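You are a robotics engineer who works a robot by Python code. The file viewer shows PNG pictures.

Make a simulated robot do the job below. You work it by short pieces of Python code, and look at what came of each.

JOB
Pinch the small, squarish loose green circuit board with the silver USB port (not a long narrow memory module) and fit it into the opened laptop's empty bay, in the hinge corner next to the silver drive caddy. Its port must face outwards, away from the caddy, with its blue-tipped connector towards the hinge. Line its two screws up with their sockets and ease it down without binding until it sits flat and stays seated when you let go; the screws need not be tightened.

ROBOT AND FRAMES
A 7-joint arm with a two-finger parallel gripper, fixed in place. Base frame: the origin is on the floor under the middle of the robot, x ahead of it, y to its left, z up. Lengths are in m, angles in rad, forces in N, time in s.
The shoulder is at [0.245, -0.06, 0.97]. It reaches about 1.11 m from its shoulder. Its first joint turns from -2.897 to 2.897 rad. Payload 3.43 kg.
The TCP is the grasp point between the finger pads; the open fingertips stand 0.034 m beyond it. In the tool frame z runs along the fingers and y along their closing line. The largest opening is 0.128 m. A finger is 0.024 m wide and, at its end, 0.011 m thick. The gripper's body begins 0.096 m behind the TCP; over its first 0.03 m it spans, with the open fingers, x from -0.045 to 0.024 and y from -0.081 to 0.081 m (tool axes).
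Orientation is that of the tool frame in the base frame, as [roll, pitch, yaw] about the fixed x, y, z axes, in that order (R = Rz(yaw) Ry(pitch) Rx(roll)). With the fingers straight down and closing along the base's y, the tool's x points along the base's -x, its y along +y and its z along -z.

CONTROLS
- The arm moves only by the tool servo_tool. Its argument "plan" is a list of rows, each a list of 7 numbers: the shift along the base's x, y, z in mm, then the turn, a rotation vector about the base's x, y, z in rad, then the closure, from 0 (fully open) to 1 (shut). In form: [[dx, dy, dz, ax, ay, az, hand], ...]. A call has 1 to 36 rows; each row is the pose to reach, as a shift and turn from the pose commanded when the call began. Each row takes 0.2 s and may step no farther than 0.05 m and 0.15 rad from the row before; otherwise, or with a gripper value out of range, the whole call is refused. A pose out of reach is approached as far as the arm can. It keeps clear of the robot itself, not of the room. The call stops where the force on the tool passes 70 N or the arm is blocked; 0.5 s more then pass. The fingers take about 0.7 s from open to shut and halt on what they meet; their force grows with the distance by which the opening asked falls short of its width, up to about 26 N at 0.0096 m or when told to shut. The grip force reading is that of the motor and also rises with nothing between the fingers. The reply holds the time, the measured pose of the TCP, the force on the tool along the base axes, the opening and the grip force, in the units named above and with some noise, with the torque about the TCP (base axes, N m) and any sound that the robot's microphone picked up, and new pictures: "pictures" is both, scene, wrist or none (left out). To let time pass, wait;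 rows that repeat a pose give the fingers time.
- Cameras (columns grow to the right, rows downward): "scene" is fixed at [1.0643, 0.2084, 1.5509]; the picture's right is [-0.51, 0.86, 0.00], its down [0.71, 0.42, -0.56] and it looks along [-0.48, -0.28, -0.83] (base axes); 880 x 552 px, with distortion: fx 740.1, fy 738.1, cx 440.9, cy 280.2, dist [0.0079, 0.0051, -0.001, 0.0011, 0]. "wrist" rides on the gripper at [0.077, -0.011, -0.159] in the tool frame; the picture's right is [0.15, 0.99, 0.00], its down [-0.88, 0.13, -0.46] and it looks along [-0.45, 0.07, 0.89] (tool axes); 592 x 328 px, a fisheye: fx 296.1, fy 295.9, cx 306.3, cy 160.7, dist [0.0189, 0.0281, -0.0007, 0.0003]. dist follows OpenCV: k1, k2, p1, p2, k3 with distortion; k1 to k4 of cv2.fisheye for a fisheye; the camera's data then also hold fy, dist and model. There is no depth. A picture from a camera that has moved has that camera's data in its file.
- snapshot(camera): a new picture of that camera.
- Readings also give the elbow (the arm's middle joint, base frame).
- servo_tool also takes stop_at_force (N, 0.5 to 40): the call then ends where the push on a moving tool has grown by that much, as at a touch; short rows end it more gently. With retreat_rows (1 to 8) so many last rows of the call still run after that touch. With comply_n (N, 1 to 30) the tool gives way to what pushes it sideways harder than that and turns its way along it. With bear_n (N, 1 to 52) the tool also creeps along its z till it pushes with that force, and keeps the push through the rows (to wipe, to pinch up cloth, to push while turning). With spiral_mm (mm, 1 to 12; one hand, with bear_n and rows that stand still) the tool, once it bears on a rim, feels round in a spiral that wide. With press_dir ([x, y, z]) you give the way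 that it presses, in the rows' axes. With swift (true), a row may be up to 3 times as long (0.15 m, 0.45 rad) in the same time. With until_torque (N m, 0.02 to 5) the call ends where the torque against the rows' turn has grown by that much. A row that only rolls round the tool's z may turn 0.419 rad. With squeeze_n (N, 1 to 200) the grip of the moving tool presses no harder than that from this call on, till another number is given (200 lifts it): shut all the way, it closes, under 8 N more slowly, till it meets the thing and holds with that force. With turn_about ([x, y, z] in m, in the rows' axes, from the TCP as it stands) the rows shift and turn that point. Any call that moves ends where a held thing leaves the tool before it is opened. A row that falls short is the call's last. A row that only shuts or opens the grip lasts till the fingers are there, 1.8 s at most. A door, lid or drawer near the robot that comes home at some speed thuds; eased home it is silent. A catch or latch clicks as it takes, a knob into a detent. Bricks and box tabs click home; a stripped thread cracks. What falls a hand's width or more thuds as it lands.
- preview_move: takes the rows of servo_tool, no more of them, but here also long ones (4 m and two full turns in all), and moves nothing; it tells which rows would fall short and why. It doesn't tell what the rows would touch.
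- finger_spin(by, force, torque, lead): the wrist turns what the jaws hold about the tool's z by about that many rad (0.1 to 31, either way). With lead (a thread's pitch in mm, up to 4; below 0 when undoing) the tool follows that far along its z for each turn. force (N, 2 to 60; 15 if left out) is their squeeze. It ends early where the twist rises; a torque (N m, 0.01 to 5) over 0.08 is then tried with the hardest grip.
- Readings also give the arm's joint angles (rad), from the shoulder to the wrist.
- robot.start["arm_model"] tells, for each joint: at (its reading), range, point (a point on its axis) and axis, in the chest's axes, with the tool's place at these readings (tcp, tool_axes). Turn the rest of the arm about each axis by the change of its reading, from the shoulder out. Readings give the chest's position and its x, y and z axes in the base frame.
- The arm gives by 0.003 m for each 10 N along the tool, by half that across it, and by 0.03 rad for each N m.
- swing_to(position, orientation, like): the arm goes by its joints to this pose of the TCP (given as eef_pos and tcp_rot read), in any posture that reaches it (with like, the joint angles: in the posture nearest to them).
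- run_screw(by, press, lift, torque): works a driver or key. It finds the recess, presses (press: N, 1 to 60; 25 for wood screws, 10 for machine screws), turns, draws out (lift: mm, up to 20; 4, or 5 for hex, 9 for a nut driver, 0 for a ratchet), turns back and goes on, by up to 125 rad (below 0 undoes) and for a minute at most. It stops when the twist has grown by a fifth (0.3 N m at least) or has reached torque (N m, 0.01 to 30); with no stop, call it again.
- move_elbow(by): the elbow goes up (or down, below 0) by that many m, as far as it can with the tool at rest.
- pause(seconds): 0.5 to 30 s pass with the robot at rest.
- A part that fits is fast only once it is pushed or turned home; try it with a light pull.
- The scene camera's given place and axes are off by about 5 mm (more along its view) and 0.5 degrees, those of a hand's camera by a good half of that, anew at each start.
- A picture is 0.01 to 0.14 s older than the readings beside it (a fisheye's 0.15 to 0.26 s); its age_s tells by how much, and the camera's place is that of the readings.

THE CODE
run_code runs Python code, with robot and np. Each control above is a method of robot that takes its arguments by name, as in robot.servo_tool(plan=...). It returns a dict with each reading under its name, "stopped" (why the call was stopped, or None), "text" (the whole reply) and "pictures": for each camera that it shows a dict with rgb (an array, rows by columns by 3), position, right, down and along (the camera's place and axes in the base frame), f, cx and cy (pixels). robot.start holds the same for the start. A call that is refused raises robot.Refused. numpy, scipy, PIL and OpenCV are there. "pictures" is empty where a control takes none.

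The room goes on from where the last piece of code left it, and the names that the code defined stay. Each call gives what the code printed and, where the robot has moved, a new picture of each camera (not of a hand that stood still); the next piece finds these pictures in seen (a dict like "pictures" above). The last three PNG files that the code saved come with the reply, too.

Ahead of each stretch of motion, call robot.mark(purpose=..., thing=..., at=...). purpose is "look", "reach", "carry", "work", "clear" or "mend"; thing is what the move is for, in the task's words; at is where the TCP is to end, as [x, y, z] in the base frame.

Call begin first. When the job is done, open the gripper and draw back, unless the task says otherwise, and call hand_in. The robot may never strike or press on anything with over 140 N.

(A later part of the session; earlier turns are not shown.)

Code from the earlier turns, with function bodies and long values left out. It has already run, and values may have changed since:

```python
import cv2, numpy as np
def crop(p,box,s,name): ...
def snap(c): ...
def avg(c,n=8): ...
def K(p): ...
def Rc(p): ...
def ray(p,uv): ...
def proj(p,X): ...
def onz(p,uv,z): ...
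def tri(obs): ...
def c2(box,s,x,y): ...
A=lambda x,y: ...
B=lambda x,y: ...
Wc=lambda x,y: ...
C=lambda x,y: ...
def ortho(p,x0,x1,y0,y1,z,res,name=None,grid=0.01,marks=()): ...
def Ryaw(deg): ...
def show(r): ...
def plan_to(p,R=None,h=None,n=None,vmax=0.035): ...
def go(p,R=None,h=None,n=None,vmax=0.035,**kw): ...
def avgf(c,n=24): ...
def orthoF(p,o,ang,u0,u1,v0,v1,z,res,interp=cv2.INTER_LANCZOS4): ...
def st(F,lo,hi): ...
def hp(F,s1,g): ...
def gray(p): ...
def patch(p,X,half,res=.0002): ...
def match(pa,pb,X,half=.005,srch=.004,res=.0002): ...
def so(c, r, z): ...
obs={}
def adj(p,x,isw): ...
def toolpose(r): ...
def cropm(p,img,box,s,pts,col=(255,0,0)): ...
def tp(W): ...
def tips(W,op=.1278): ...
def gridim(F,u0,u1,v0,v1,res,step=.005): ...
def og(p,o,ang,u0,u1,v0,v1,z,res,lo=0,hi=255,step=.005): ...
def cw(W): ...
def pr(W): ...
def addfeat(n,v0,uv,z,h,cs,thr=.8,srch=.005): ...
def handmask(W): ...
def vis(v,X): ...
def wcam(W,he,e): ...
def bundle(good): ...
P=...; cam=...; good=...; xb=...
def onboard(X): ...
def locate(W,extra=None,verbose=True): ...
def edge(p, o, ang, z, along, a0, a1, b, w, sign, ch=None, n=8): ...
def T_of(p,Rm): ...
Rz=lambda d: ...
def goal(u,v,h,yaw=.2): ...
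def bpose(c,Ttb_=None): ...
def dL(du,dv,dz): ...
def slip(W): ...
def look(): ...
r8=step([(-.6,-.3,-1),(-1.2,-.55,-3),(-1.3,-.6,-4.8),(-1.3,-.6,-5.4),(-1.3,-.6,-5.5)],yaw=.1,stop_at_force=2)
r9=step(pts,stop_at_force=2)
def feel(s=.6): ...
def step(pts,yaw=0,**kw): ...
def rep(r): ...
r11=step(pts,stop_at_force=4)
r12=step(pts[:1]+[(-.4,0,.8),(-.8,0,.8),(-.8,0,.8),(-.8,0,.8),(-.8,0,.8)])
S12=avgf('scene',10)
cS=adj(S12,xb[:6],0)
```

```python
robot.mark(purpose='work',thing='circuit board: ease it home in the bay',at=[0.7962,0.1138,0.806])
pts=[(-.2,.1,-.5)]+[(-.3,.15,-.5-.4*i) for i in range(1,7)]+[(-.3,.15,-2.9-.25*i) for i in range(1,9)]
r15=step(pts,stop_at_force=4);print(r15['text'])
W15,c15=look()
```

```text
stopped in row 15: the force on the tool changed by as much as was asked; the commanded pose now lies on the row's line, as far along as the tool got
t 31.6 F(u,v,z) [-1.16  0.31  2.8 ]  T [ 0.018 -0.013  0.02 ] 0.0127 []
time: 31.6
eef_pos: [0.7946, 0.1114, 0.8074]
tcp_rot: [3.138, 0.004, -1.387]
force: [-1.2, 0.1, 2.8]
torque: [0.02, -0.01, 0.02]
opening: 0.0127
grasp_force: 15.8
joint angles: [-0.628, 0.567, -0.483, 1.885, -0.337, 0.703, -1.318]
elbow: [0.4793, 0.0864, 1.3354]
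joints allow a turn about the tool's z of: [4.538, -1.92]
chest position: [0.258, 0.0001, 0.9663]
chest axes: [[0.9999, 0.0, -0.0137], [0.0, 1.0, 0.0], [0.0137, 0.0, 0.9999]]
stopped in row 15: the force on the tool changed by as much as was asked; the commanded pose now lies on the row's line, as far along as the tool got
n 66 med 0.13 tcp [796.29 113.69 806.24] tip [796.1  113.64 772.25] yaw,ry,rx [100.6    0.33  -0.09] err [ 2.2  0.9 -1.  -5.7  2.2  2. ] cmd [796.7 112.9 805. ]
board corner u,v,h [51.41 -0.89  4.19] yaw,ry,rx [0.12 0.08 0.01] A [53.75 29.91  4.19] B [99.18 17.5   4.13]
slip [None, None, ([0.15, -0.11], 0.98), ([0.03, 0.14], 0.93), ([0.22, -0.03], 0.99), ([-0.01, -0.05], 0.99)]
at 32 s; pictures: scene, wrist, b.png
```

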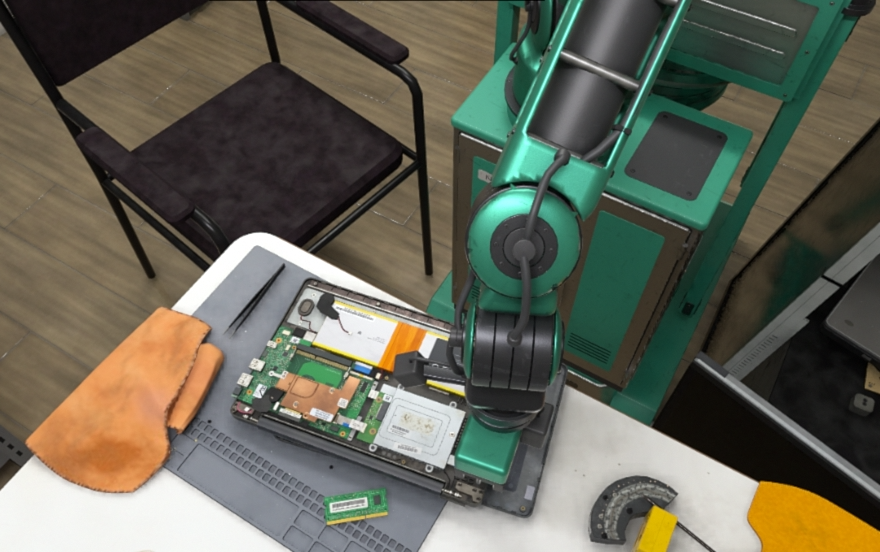

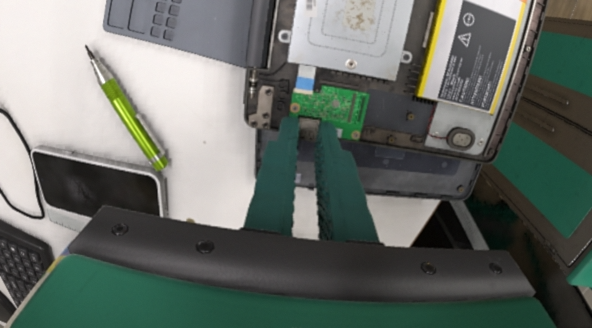

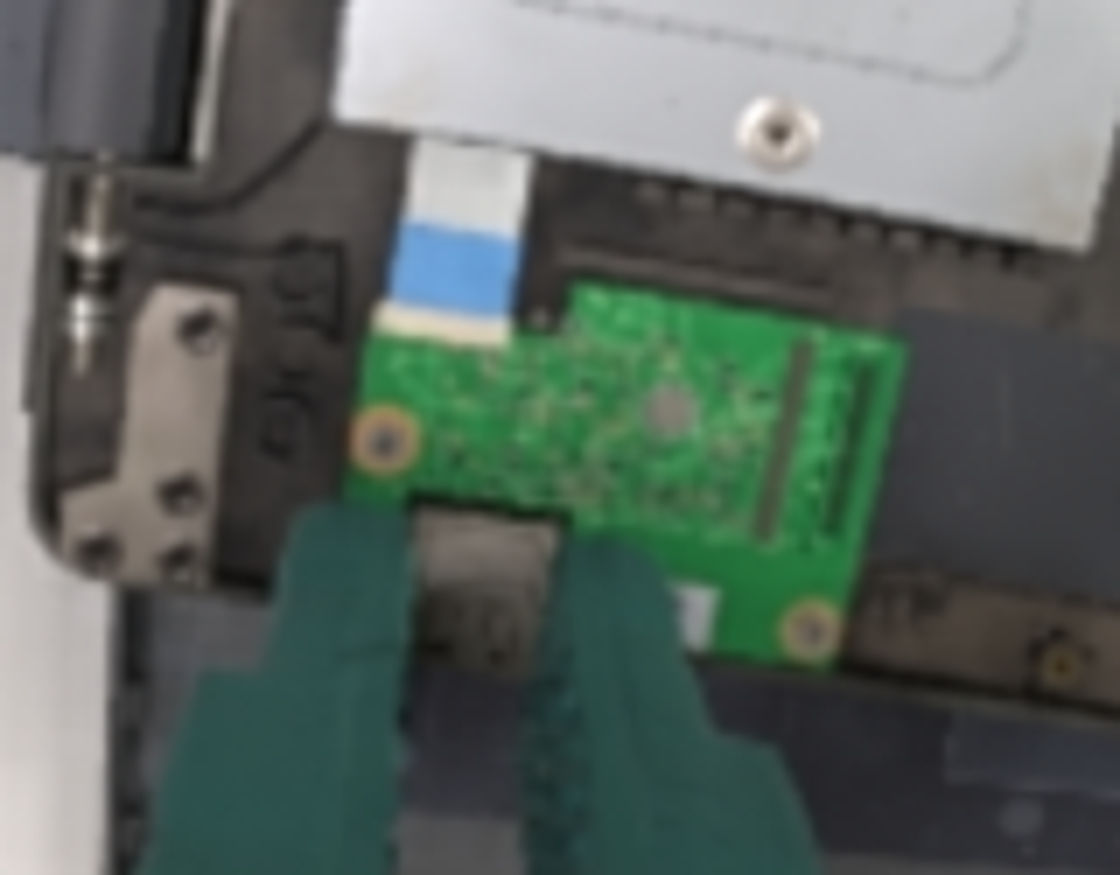

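```python
robot.mark(purpose='work',thing='circuit board: press it home',at=[0.7962,0.1138,0.8055])
pts=[(-.1,0,-.4),(-.15,0,-.8),(-.15,0,-1.2),(-.15,0,-1.6),(-.15,0,-1.6),(-.15,0,-1.6),(-.15,0,-1.6)]
r16=step(pts,stop_at_force=10);print(r16['text'])
W16,c16=look()
```

```text
t 33.2 F(u,v,z) [-0.29  0.2   2.96] mean T [ 0.001 -0.051  0.   ] 0.0127 []
time: 33.2
eef_pos: [0.7946, 0.1113, 0.8074]
tcp_rot: [3.138, 0.004, -1.387]
force: [-1.7, 0.5, 2.5]
mean force: [-0.32, 0.15, 2.96]
torque: [0.01, -0.05, 0.0]
opening: 0.0127
grasp_force: 15.2
joint angles: [-0.628, 0.567, -0.483, 1.885, -0.337, 0.703, -1.318]
elbow: [0.4793, 0.0864, 1.3354]
joints allow a turn about the tool's z of: [4.538, -1.92]
chest position: [0.258, 0.0001, 0.9663]
chest axes: [[0.9999, 0.0, -0.0137], [0.0, 1.0, 0.0], [0.0137, 0.0, 0.9999]]
n 65 med 0.14 tcp [796.33 113.71 806.18] tip [796.12 113.63 772.18] yaw,ry,rx [100.6    0.34  -0.13] err [ 2.   0.9 -1.  -6.3  2.7  2.2] cmd [796.6 112.9 803.4]
board corner u,v,h [51.44 -0.91  4.16] yaw,ry,rx [ 0.12  0.1  -0.03] A [53.77 29.9   4.14] B [99.2  17.49  4.07]
slip [None, None, ([0.14, -0.12], 0.98), ([0.03, 0.13], 0.94), ([0.23, 0.0], 0.99), ([-0.01, -0.05], 0.99)]
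at 33 s; pictures: scene, wrist, b.png
```

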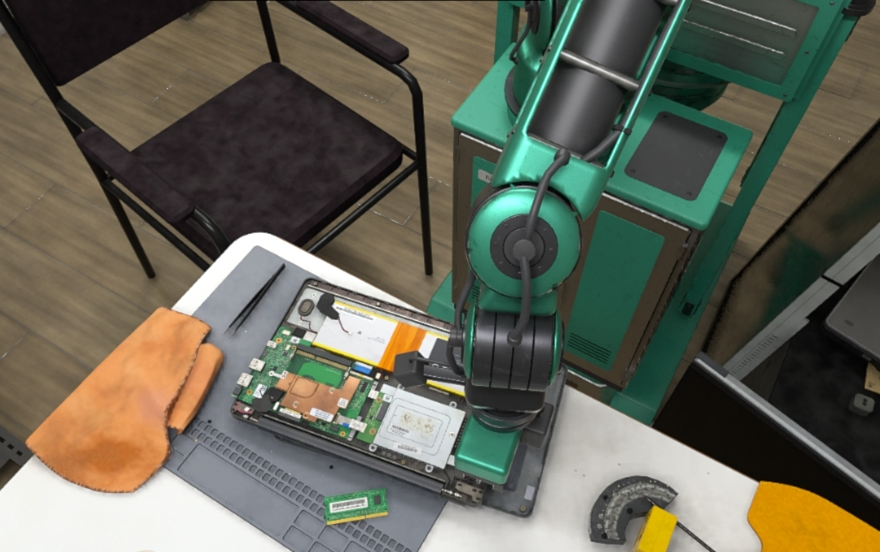

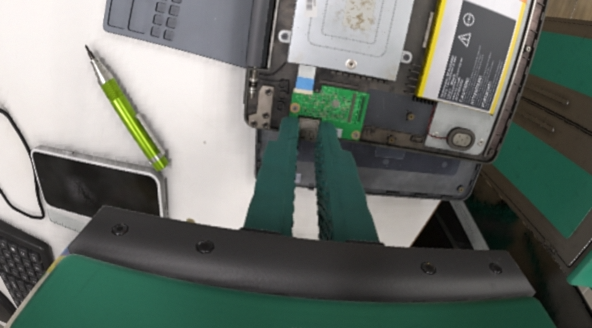

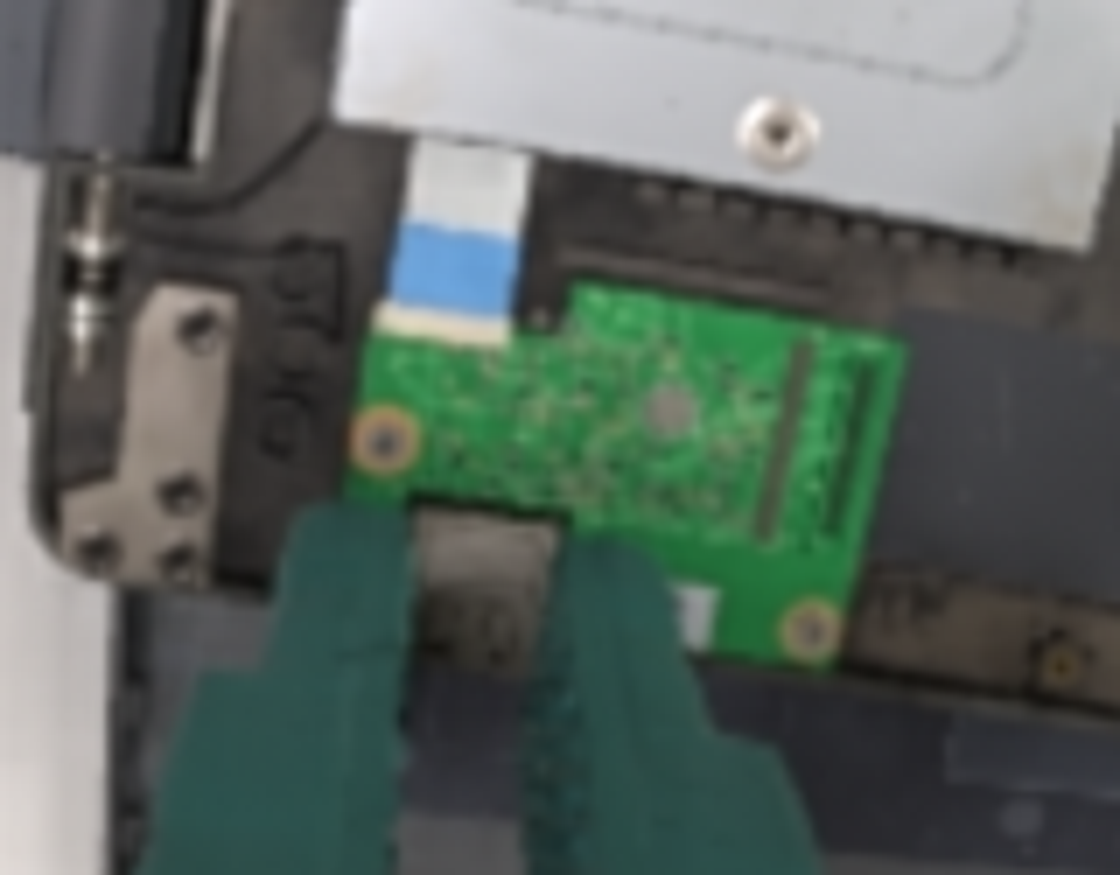

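```python
r17=robot.servo_tool(plan=[[0,0,0,0,0,0,1.0]]*5,bear_n=9);print(r17['text']);rep(r17)
W17,c17=look()
```

```text
time: 34.4
eef_pos: [0.7948, 0.1112, 0.8073]
tcp_rot: [3.138, 0.004, -1.387]
force: [-1.9, 1.3, 6.9]
mean force: [-2.03, 0.98, 7.98]
torque: [0.03, 0.03, -0.01]
opening: 0.0127
grasp_force: 16.2
joint angles: [-0.627, 0.569, -0.483, 1.885, -0.339, 0.702, -1.319]
elbow: [0.4805, 0.0894, 1.3337]
joints allow a turn about the tool's z of: [4.538, -1.92]
chest position: [0.2579, 0.0001, 0.9663]
chest axes: [[0.9999, 0.0, -0.0135], [0.0, 1.0, 0.0], [0.0135, 0.0, 0.9999]]
t 34.4 F(u,v,z) [-1.83  1.32  7.98] mean T [ 0.035  0.024 -0.01 ] 0.0127 []
n 68 med 0.13 tcp [796.25 113.56 806.23] tip [796.13 113.58 772.23] yaw,ry,rx [100.62   0.21   0.03] err [ 1.8  0.9 -0.9 -5.   0.7  2.2] cmd [796.6 112.9 803.4]
board corner u,v,h [51.45 -0.97  4.03] yaw,ry,rx [ 0.14 -0.06  0.11] A [53.77 29.84  4.08] B [99.2  17.45  4.11]
slip [None, None, ([0.15, -0.1], 0.98), ([0.03, 0.11], 0.94), ([0.21, -0.0], 1.0), ([-0.02, -0.05], 0.99)]
at 34 s; pictures: scene, wrist, b.png
```

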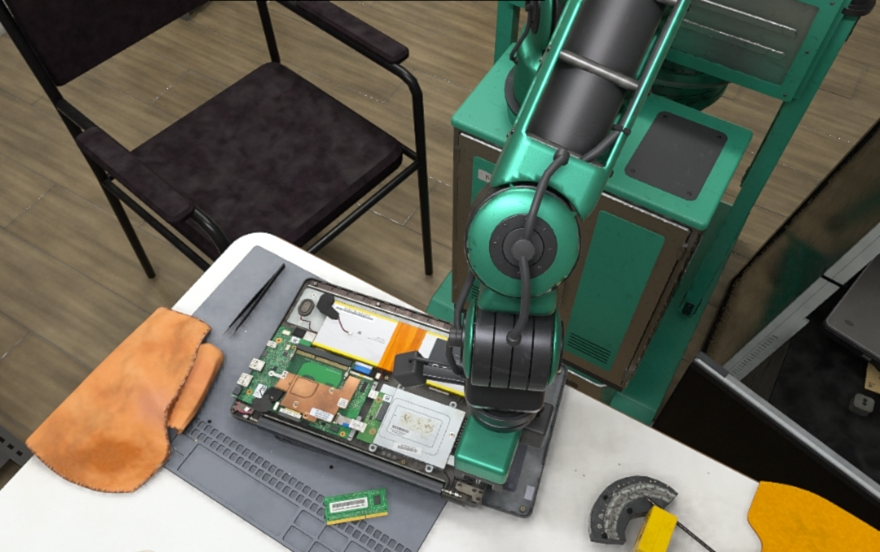

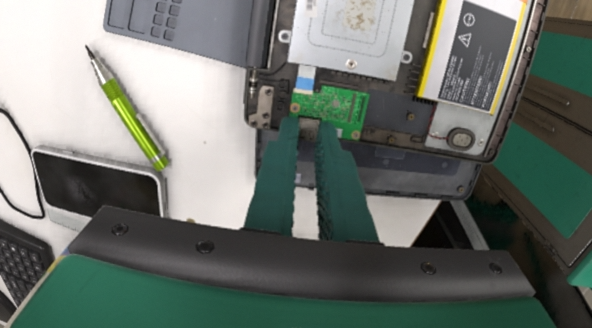

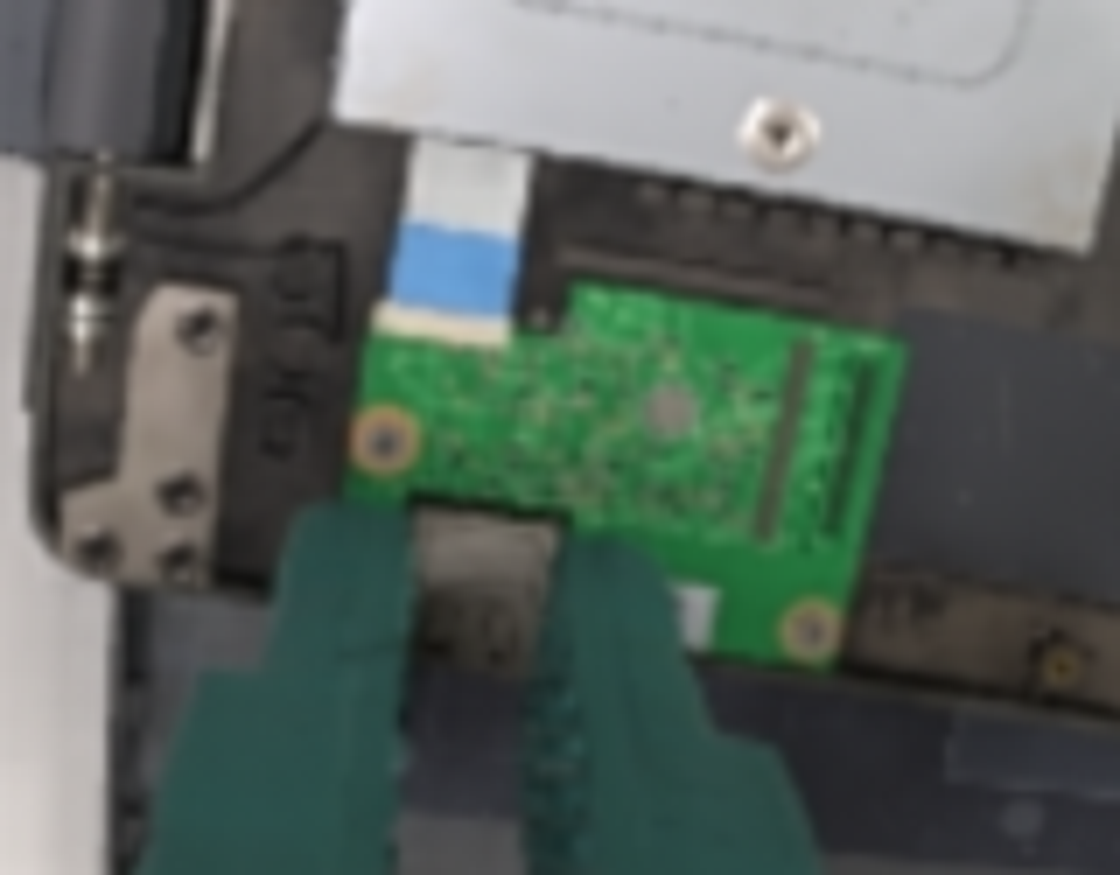

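```python
robot.mark(purpose='work',thing='circuit board: light pull to check the fit',at=[0.7962,0.1136,0.8066])
r18=robot.servo_tool(plan=[[0,0,0,0,0,0,1.0]]*5,bear_n=2);print(r18['text']);rep(r18)
W18,c18=look()
if 'heard' not in r18['text']:
    r19=step([(0,0,.2*i) for i in range(1,16)],stop_at_force=3);print(r19['text'])
    W19,c19=look()
```

```text
time: 35.6
eef_pos: [0.7948, 0.1114, 0.8074]
tcp_rot: [3.138, 0.002, -1.387]
force: [-1.1, 0.8, 4.7]
mean force: [-0.73, 0.58, 3.24]
torque: [0.03, -0.01, 0.04]
opening: 0.0127
grasp_force: 16.3
joint angles: [-0.628, 0.569, -0.483, 1.885, -0.337, 0.703, -1.318]
elbow: [0.4799, 0.0862, 1.3336]
joints allow a turn about the tool's z of: [4.538, -1.92]
chest position: [0.258, 0.0001, 0.9663]
chest axes: [[0.9999, 0.0, -0.0136], [0.0, 1.0, 0.0], [0.0136, 0.0, 0.9999]]
t 35.6 F(u,v,z) [-0.62  0.7   3.24] mean T [ 0.028 -0.015  0.04 ] 0.0127 []
n 66 med 0.13 tcp [796.18 113.84 806.31] tip [796.   113.72 772.31] yaw,ry,rx [100.59   0.31  -0.2 ] err [ 1.8  1.  -0.8 -7.2  2.   1.7] cmd [796.6 112.9 803.4]
board corner u,v,h [51.32 -0.79  4.33] yaw,ry,rx [ 0.11  0.08 -0.1 ] A [53.67 30.01  4.27] B [99.09 17.6   4.23]
slip [None, None, ([0.16, -0.07], 0.98), ([0.03, 0.1], 0.93), ([0.24, -0.01], 0.99), ([-0.02, -0.05], 0.99)]
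stopped in row 8: the force on the tool changed by as much as was asked; the commanded pose now lies on the row's line, as far along as the tool got
t 37.7 F(u,v,z) [ 0.41 -0.58  0.1 ]  T [0.002 0.01  0.02 ] 0.0127 ['heard: snap']
time: 37.7
eef_pos: [0.7949, 0.1112, 0.8081]
tcp_rot: [3.137, 0.002, -1.387]
force: [0.5, -0.5, 0.1]
torque: [0.0, 0.01, 0.02]
opening: 0.0127
grasp_force: 15.7
joint angles: [-0.627, 0.567, -0.483, 1.885, -0.335, 0.705, -1.319]
elbow: [0.4772, 0.0861, 1.3341]
joints allow a turn about the tool's z of: [4.538, -1.92]
chest position: [0.2581, 0.0001, 0.9662]
chest axes: [[0.9999, 0.0, -0.0138], [0.0, 1.0, 0.0], [0.0138, 0.0, 0.9999]]
heard: snap
stopped in row 8: the force on the tool changed by as much as was asked; the commanded pose now lies on the row's line, as far along as the tool got
n 68 med 0.14 tcp [795.89 113.21 806.93] tip [795.71 113.12 772.93] yaw,ry,rx [100.64   0.31  -0.15] err [ 0.3  0.8  1.2 -4.9  0.8  2.6] cmd [796.6 112.9 804.9]
board corner u,v,h [50.97 -1.36  4.91] yaw,ry,rx [ 0.16  0.08 -0.05] A [53.28 29.44  4.88] B [98.72 17.07  4.83]
slip [None, None, ([0.17, -0.08], 0.97), ([0.05, 0.1], 0.93), ([0.25, -0.02], 0.99), ([-0.01, -0.08], 0.99)]
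at 38 s; pictures: scene, wrist, b.png
```

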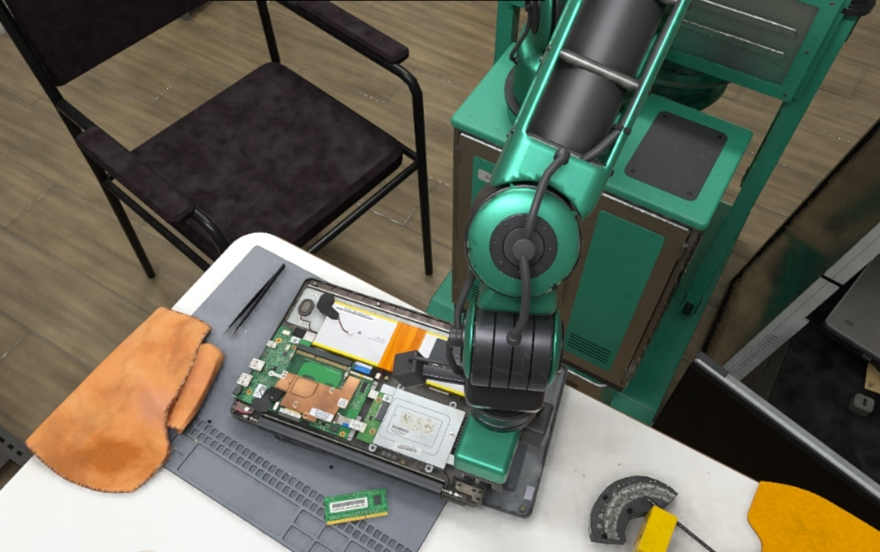

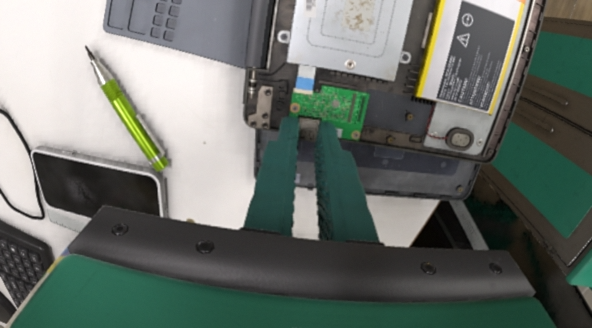

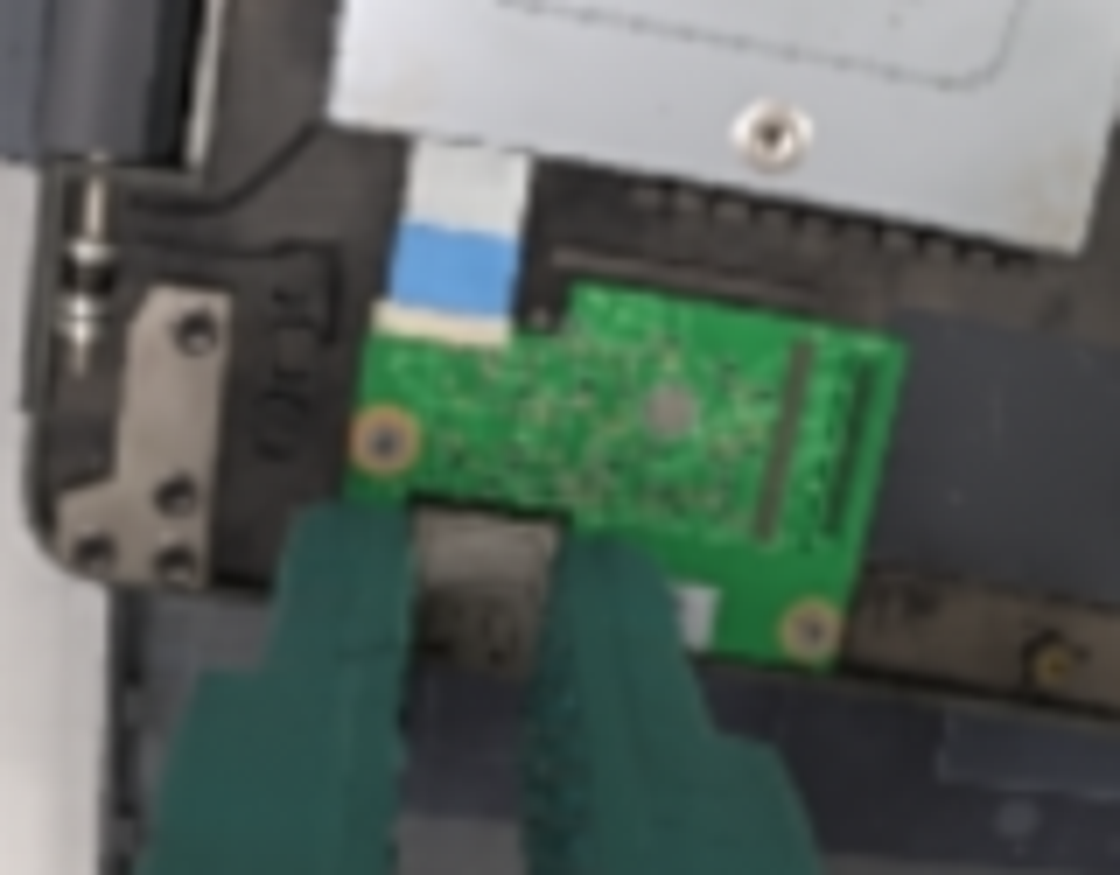

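```python
robot.mark(purpose='work',thing='circuit board: feel for the screw sockets',at=[0.794,0.113,0.8067])
r20=step([(-.25*i,.04*i,-.03*i) for i in range(1,10)],stop_at_force=2.5);print(r20['text'])
W20,c20=look()
```

```text
stopped in row 5: the force on the tool changed by as much as was asked; the commanded pose now lies on the row's line, as far along as the tool got
t 39.3 F(u,v,z) [ 0.36 -0.27  2.4 ]  T [-0.071  0.002  0.02 ] 0.0127 []
time: 39.3
eef_pos: [0.7951, 0.1118, 0.8078]
tcp_rot: [3.138, 0.0, -1.387]
force: [0.4, -0.2, 2.4]
torque: [-0.07, -0.01, 0.02]
opening: 0.0127
grasp_force: 15.8
joint angles: [-0.628, 0.567, -0.483, 1.885, -0.333, 0.703, -1.319]
elbow: [0.4792, 0.0897, 1.3332]
joints allow a turn about the tool's z of: [4.538, -1.92]
chest position: [0.2581, 0.0001, 0.9663]
chest axes: [[0.9999, 0.0, -0.0137], [0.0, 1.0, 0.0], [0.0137, 0.0, 0.9999]]
stopped in row 5: the force on the tool changed by as much as was asked; the commanded pose now lies on the row's line, as far along as the tool got
n 68 med 0.15 tcp [795.85 113.84 806.38] tip [795.73 113.71 772.38] yaw,ry,rx [100.65   0.22  -0.22] err [ 0.4  1.7  0.2 -4.3  0.5  1.4] cmd [795.4 112.9 804.8]
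board corner u,v,h [51.1  -0.8   4.36] yaw,ry,rx [ 0.17 -0.   -0.14] A [53.4  30.01  4.28] B [98.84 17.64  4.32]
slip [None, None, ([0.18, -0.09], 0.96), ([0.05, 0.04], 0.94), ([0.27, 0.0], 0.99), ([0.0, -0.06], 0.99)]
at 39 s; pictures: scene, wrist, b.png
```

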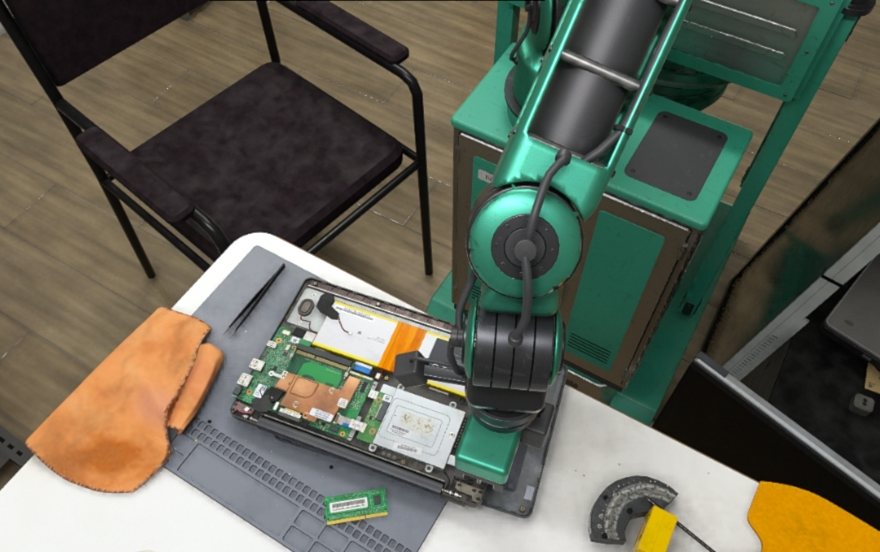

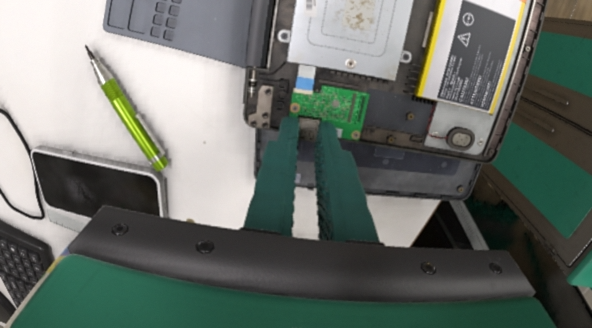

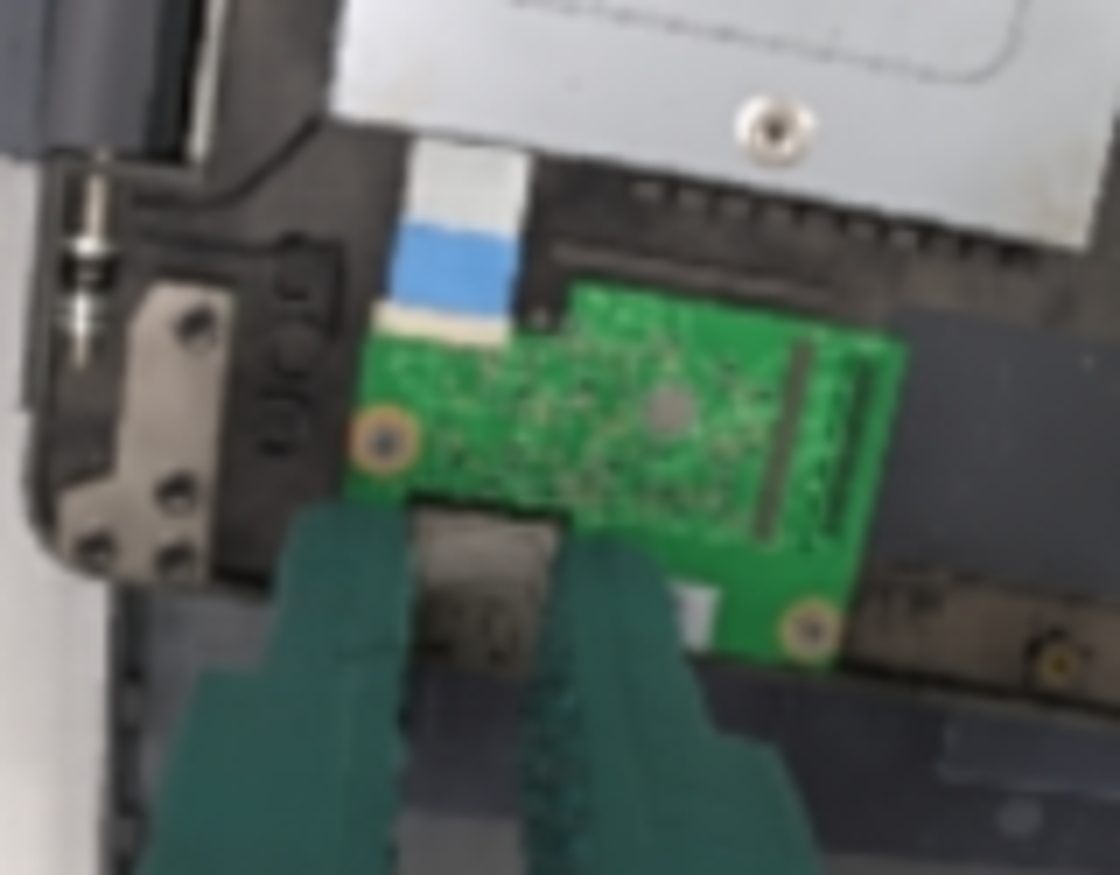

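```python
r21=step([(-.35*i,0,.04*i) for i in range(1,9)],stop_at_force=4.5);print(r21['text'])
W21,c21=look()
```

```text
t 41.2 F(u,v,z) [1.11 0.52 0.2 ]  T [-0.013 -0.018  0.   ] 0.0127 ['heard: pop']
time: 41.2
eef_pos: [0.793, 0.1116, 0.8086]
tcp_rot: [3.138, 0.002, -1.387]
force: [1.0, 0.7, 0.2]
torque: [-0.01, -0.02, 0.0]
opening: 0.0127
grasp_force: 15.7
joint angles: [-0.63, 0.562, -0.483, 1.892, -0.333, 0.703, -1.319]
elbow: [0.4772, 0.0832, 1.3345]
joints allow a turn about the tool's z of: [4.538, -1.745]
chest position: [0.2581, 0.0001, 0.9663]
chest axes: [[0.9999, 0.0, -0.0137], [0.0, 1.0, 0.0], [0.0137, 0.0, 0.9999]]
heard: pop
n 68 med 0.14 tcp [794.83 113.6  806.77] tip [794.64 113.51 772.77] yaw,ry,rx [100.63   0.32  -0.15] err [ 2.   0.7 -1.2 -3.9  0.9  1.9] cmd [792.7 112.4 805.1]
board corner u,v,h [49.98 -0.79  4.75] yaw,ry,rx [ 0.15  0.08 -0.05] A [52.3  30.02  4.72] B [97.73 17.64  4.67]
slip [None, None, ([0.22, -0.08], 0.97), ([0.05, 0.08], 0.94), ([0.3, -0.01], 0.99), ([-0.0, -0.08], 0.99)]
at 41 s; pictures: scene, wrist, b.png
```

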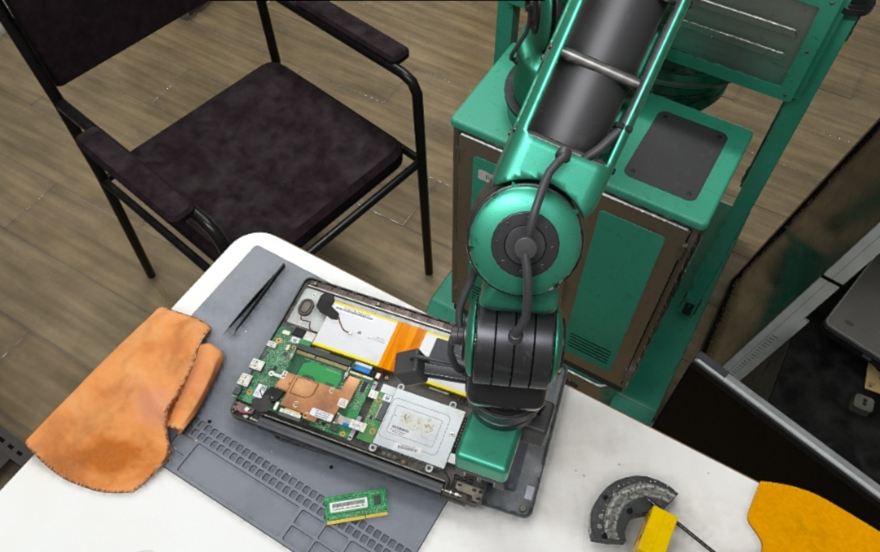

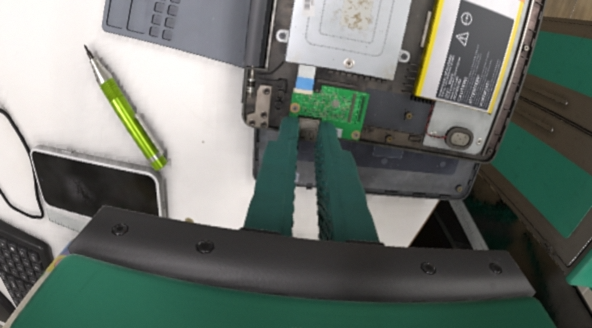

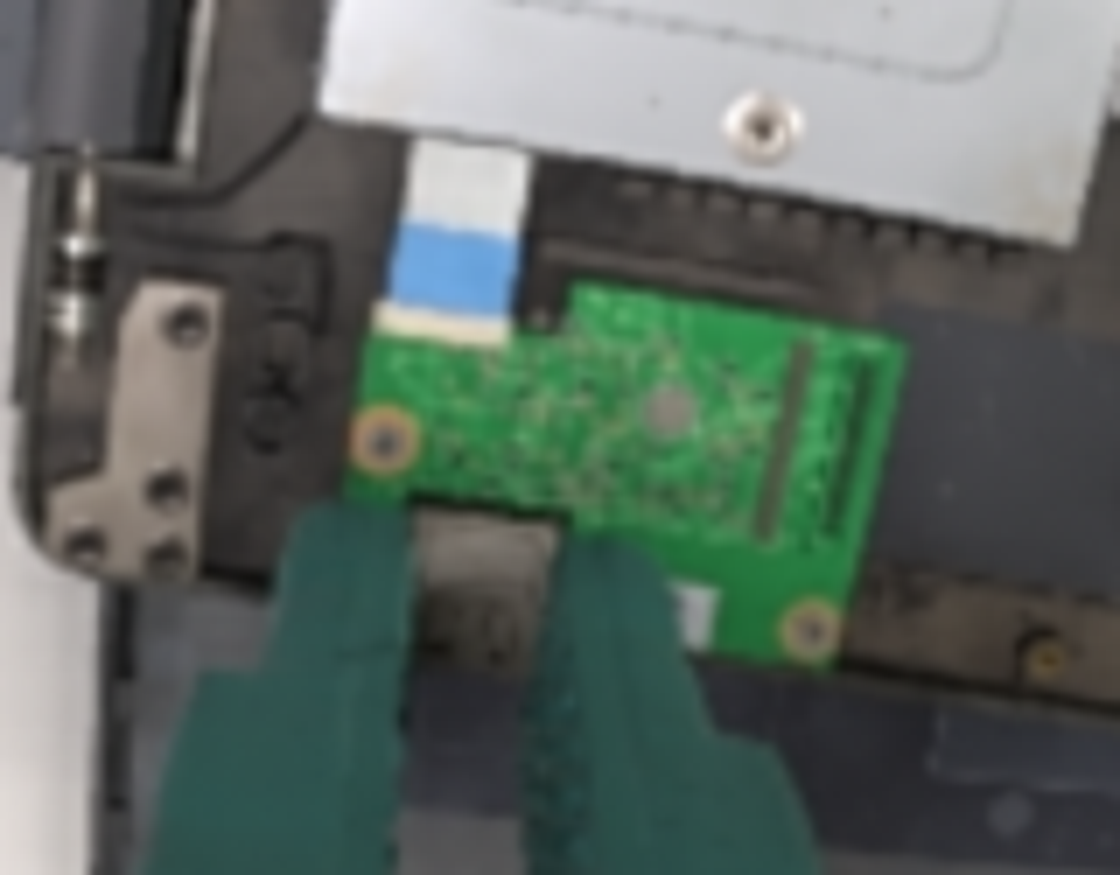

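```python
def feel(n=2):
    rs=[robot.pause(seconds=.5) for i in range(n)]
    print('F',np.round(Rz(10).T@np.mean([r['mean force'] for r in rs],0),2),'T',np.round(Rz(10).T@np.mean([r['torque'] for r in rs],0),3),rs[-1]['eef_pos'],[r.get('heard') for r in rs])
feel(2)
W22,c22=look()
```

```text
F [ 0.72 -0.2   0.58] T [-0.013 -0.043  0.005] [0.7928, 0.1119, 0.8085] [None, None]
n 67 med 0.12 tcp [794.08 113.75 807.21] tip [793.88 113.67 773.22] yaw,ry,rx [100.62   0.33  -0.14] err [ 1.4  0.5 -0.6 -3.5  1.   1.6] cmd [792.7 112.4 805.1]
board corner u,v,h [49.25 -0.49  5.2 ] yaw,ry,rx [ 0.14  0.1  -0.04] A [51.58 30.31  5.18] B [97.01 17.92  5.11]
slip [None, None, ([0.24, -0.02], 0.94), ([0.05, 0.05], 0.94), ([0.26, -0.02], 0.99), ([-0.01, -0.07], 0.99)]
at 42 s; pictures: scene, wrist, b.png
```

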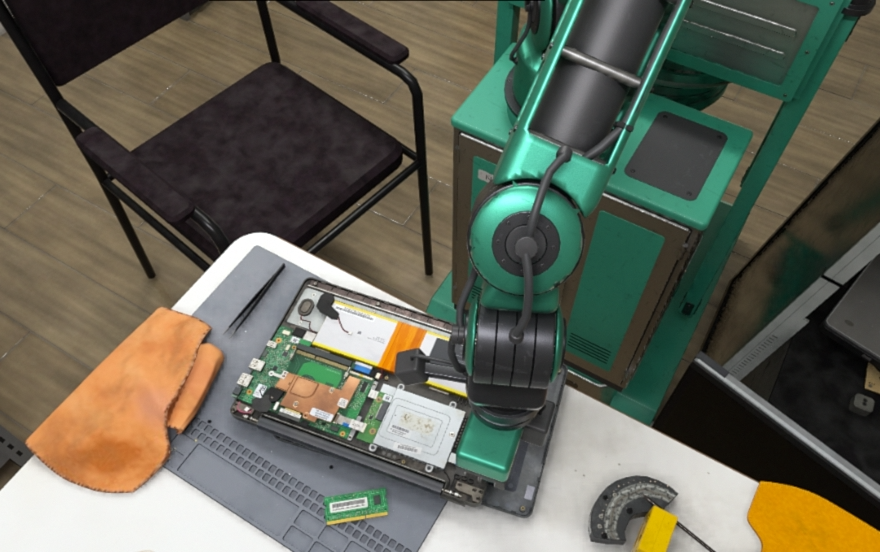

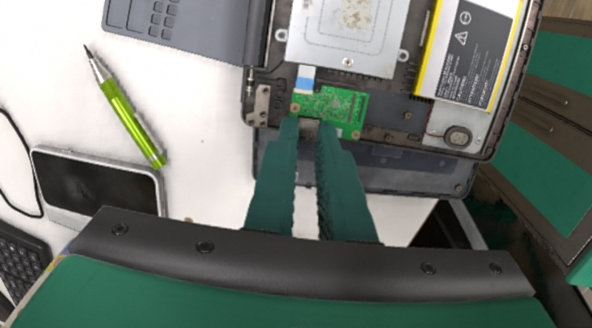

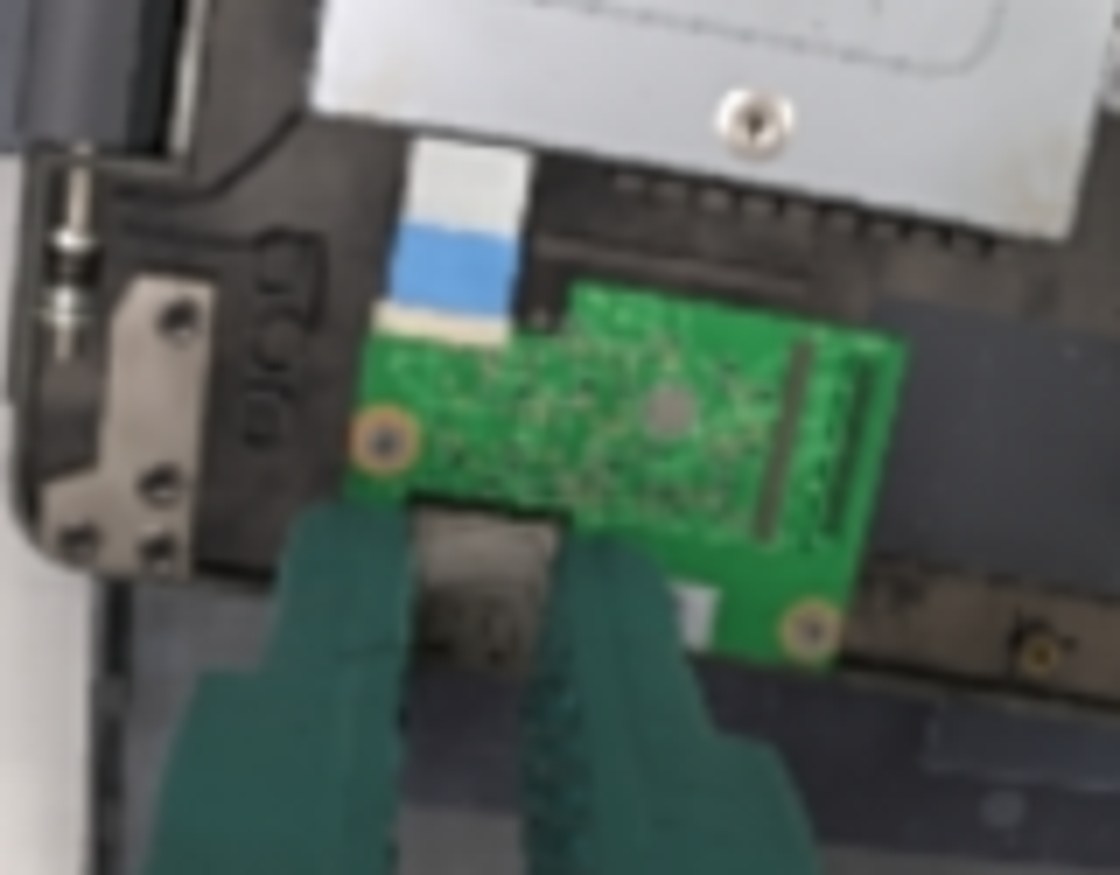

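```python
r23=robot.servo_tool(plan=[[0,0,0,0,0,0,1.0]]*6,bear_n=3);rep(r23)
W23,c23=look()
```

```text
t 43.6 F(u,v,z) [ 1.53 -0.53  2.4 ] mean T [-0.037 -0.095  0.03 ] 0.0127 ['heard: snap']
n 67 med 0.11 tcp [794.89 113.85 806.64] tip [794.7  113.72 772.64] yaw,ry,rx [100.61   0.32  -0.22] err [ 1.   0.3 -0.7 -4.8  3.2  1.3] cmd [792.7 112.4 805.1]
board corner u,v,h [50.06 -0.58  4.68] yaw,ry,rx [ 0.13  0.09 -0.12] A [52.39 30.22  4.61] B [97.82 17.82  4.56]
slip [None, None, ([0.32, -0.06], 0.92), ([0.08, 0.02], 0.93), ([0.31, 0.0], 1.0), ([0.01, -0.06], 0.98)]
at 44 s; pictures: scene, wrist, b.png
```

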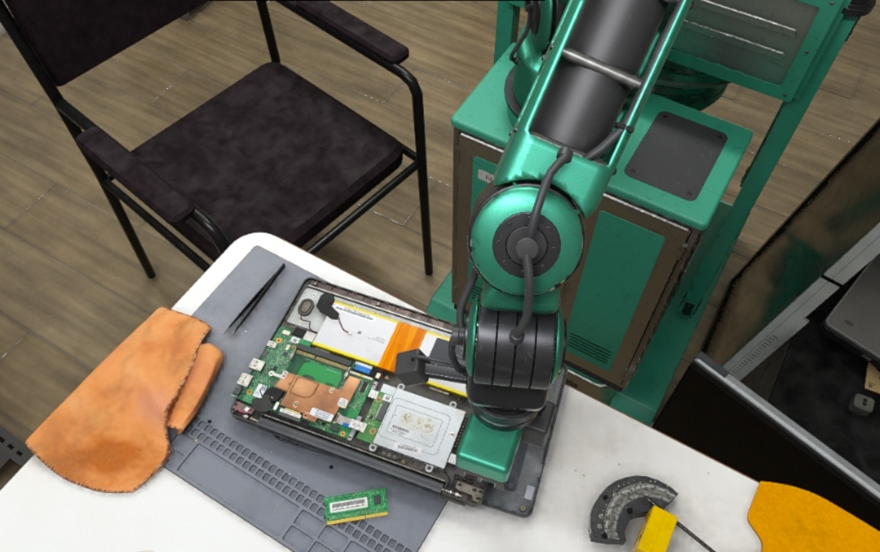

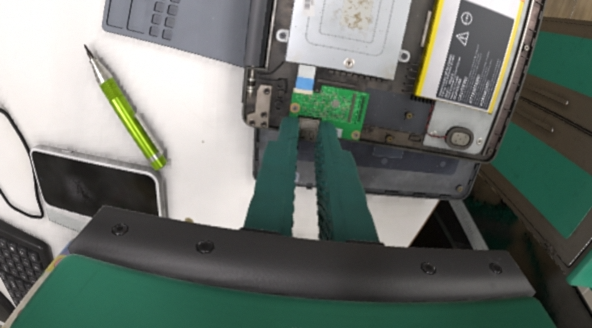

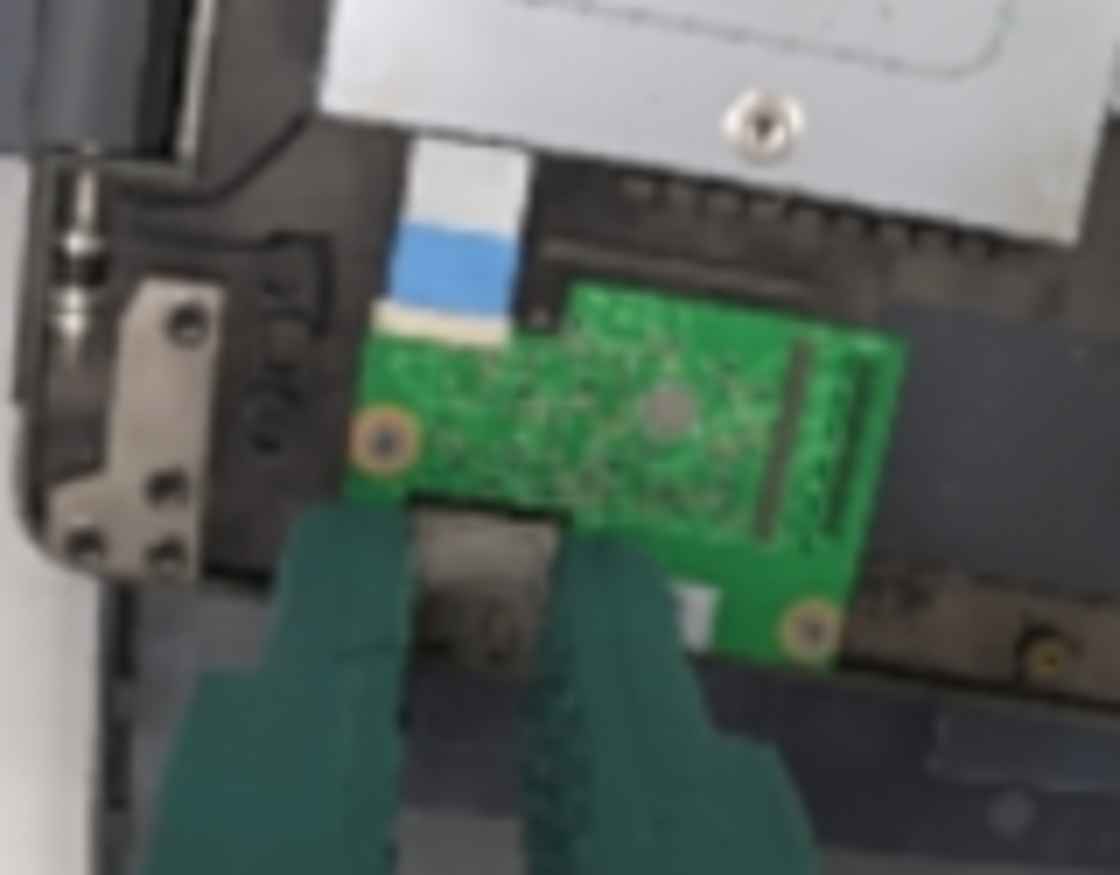

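```python
robot.mark(purpose='work',thing='circuit board: ease it home in the bay',at=[0.7958,0.1138,0.8064])
r24=step([(.45*i,-.03*i,0) for i in range(1,7)]+[(2.7,-.18,0)]*3,stop_at_force=5);print(r24['text'])
W24,c24=look()
```

```text
stopped in row 6: the force on the tool changed by as much as was asked; the commanded pose now lies on the row's line, as far along as the tool got
t 45.4 F(u,v,z) [-0.72  1.65  3.8 ]  T [ 0.059 -0.01   0.   ] 0.0127 ['heard: pop']
time: 45.4
eef_pos: [0.7947, 0.1132, 0.8068]
tcp_rot: [3.139, 0.006, -1.387]
force: [-1.0, 1.5, 3.8]
torque: [0.06, 0.0, 0.0]
opening: 0.0127
grasp_force: 15.7
joint angles: [-0.628, 0.565, -0.483, 1.89, -0.333, 0.7, -1.321]
elbow: [0.478, 0.0867, 1.3328]
joints allow a turn about the tool's z of: [4.538, -1.745]
chest position: [0.258, 0.0001, 0.9663]
chest axes: [[0.9999, 0.0, -0.0136], [0.0, 1.0, 0.0], [0.0136, 0.0, 0.9999]]
heard: pop
stopped in row 6: the force on the tool changed by as much as was asked; the commanded pose now lies on the row's line, as far along as the tool got
n 68 med 0.12 tcp [795.87 113.71 806.01] tip [795.68 113.64 772.01] yaw,ry,rx [100.69   0.32  -0.12] err [ 1.2  1.3 -0.8 -4.3  5.   3.4] cmd [795.1 112.7 805.1]
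board corner u,v,h [51.06 -0.88  3.98] yaw,ry,rx [ 0.21  0.08 -0.02] A [53.35 29.93  3.96] B [98.8  17.59  3.9 ]
slip [None, None, ([0.25, -0.01], 0.94), ([0.05, 0.03], 0.94), ([0.29, 0.03], 1.0), ([-0.02, -0.05], 0.99)]
at 45 s; pictures: scene, wrist, b.png
```

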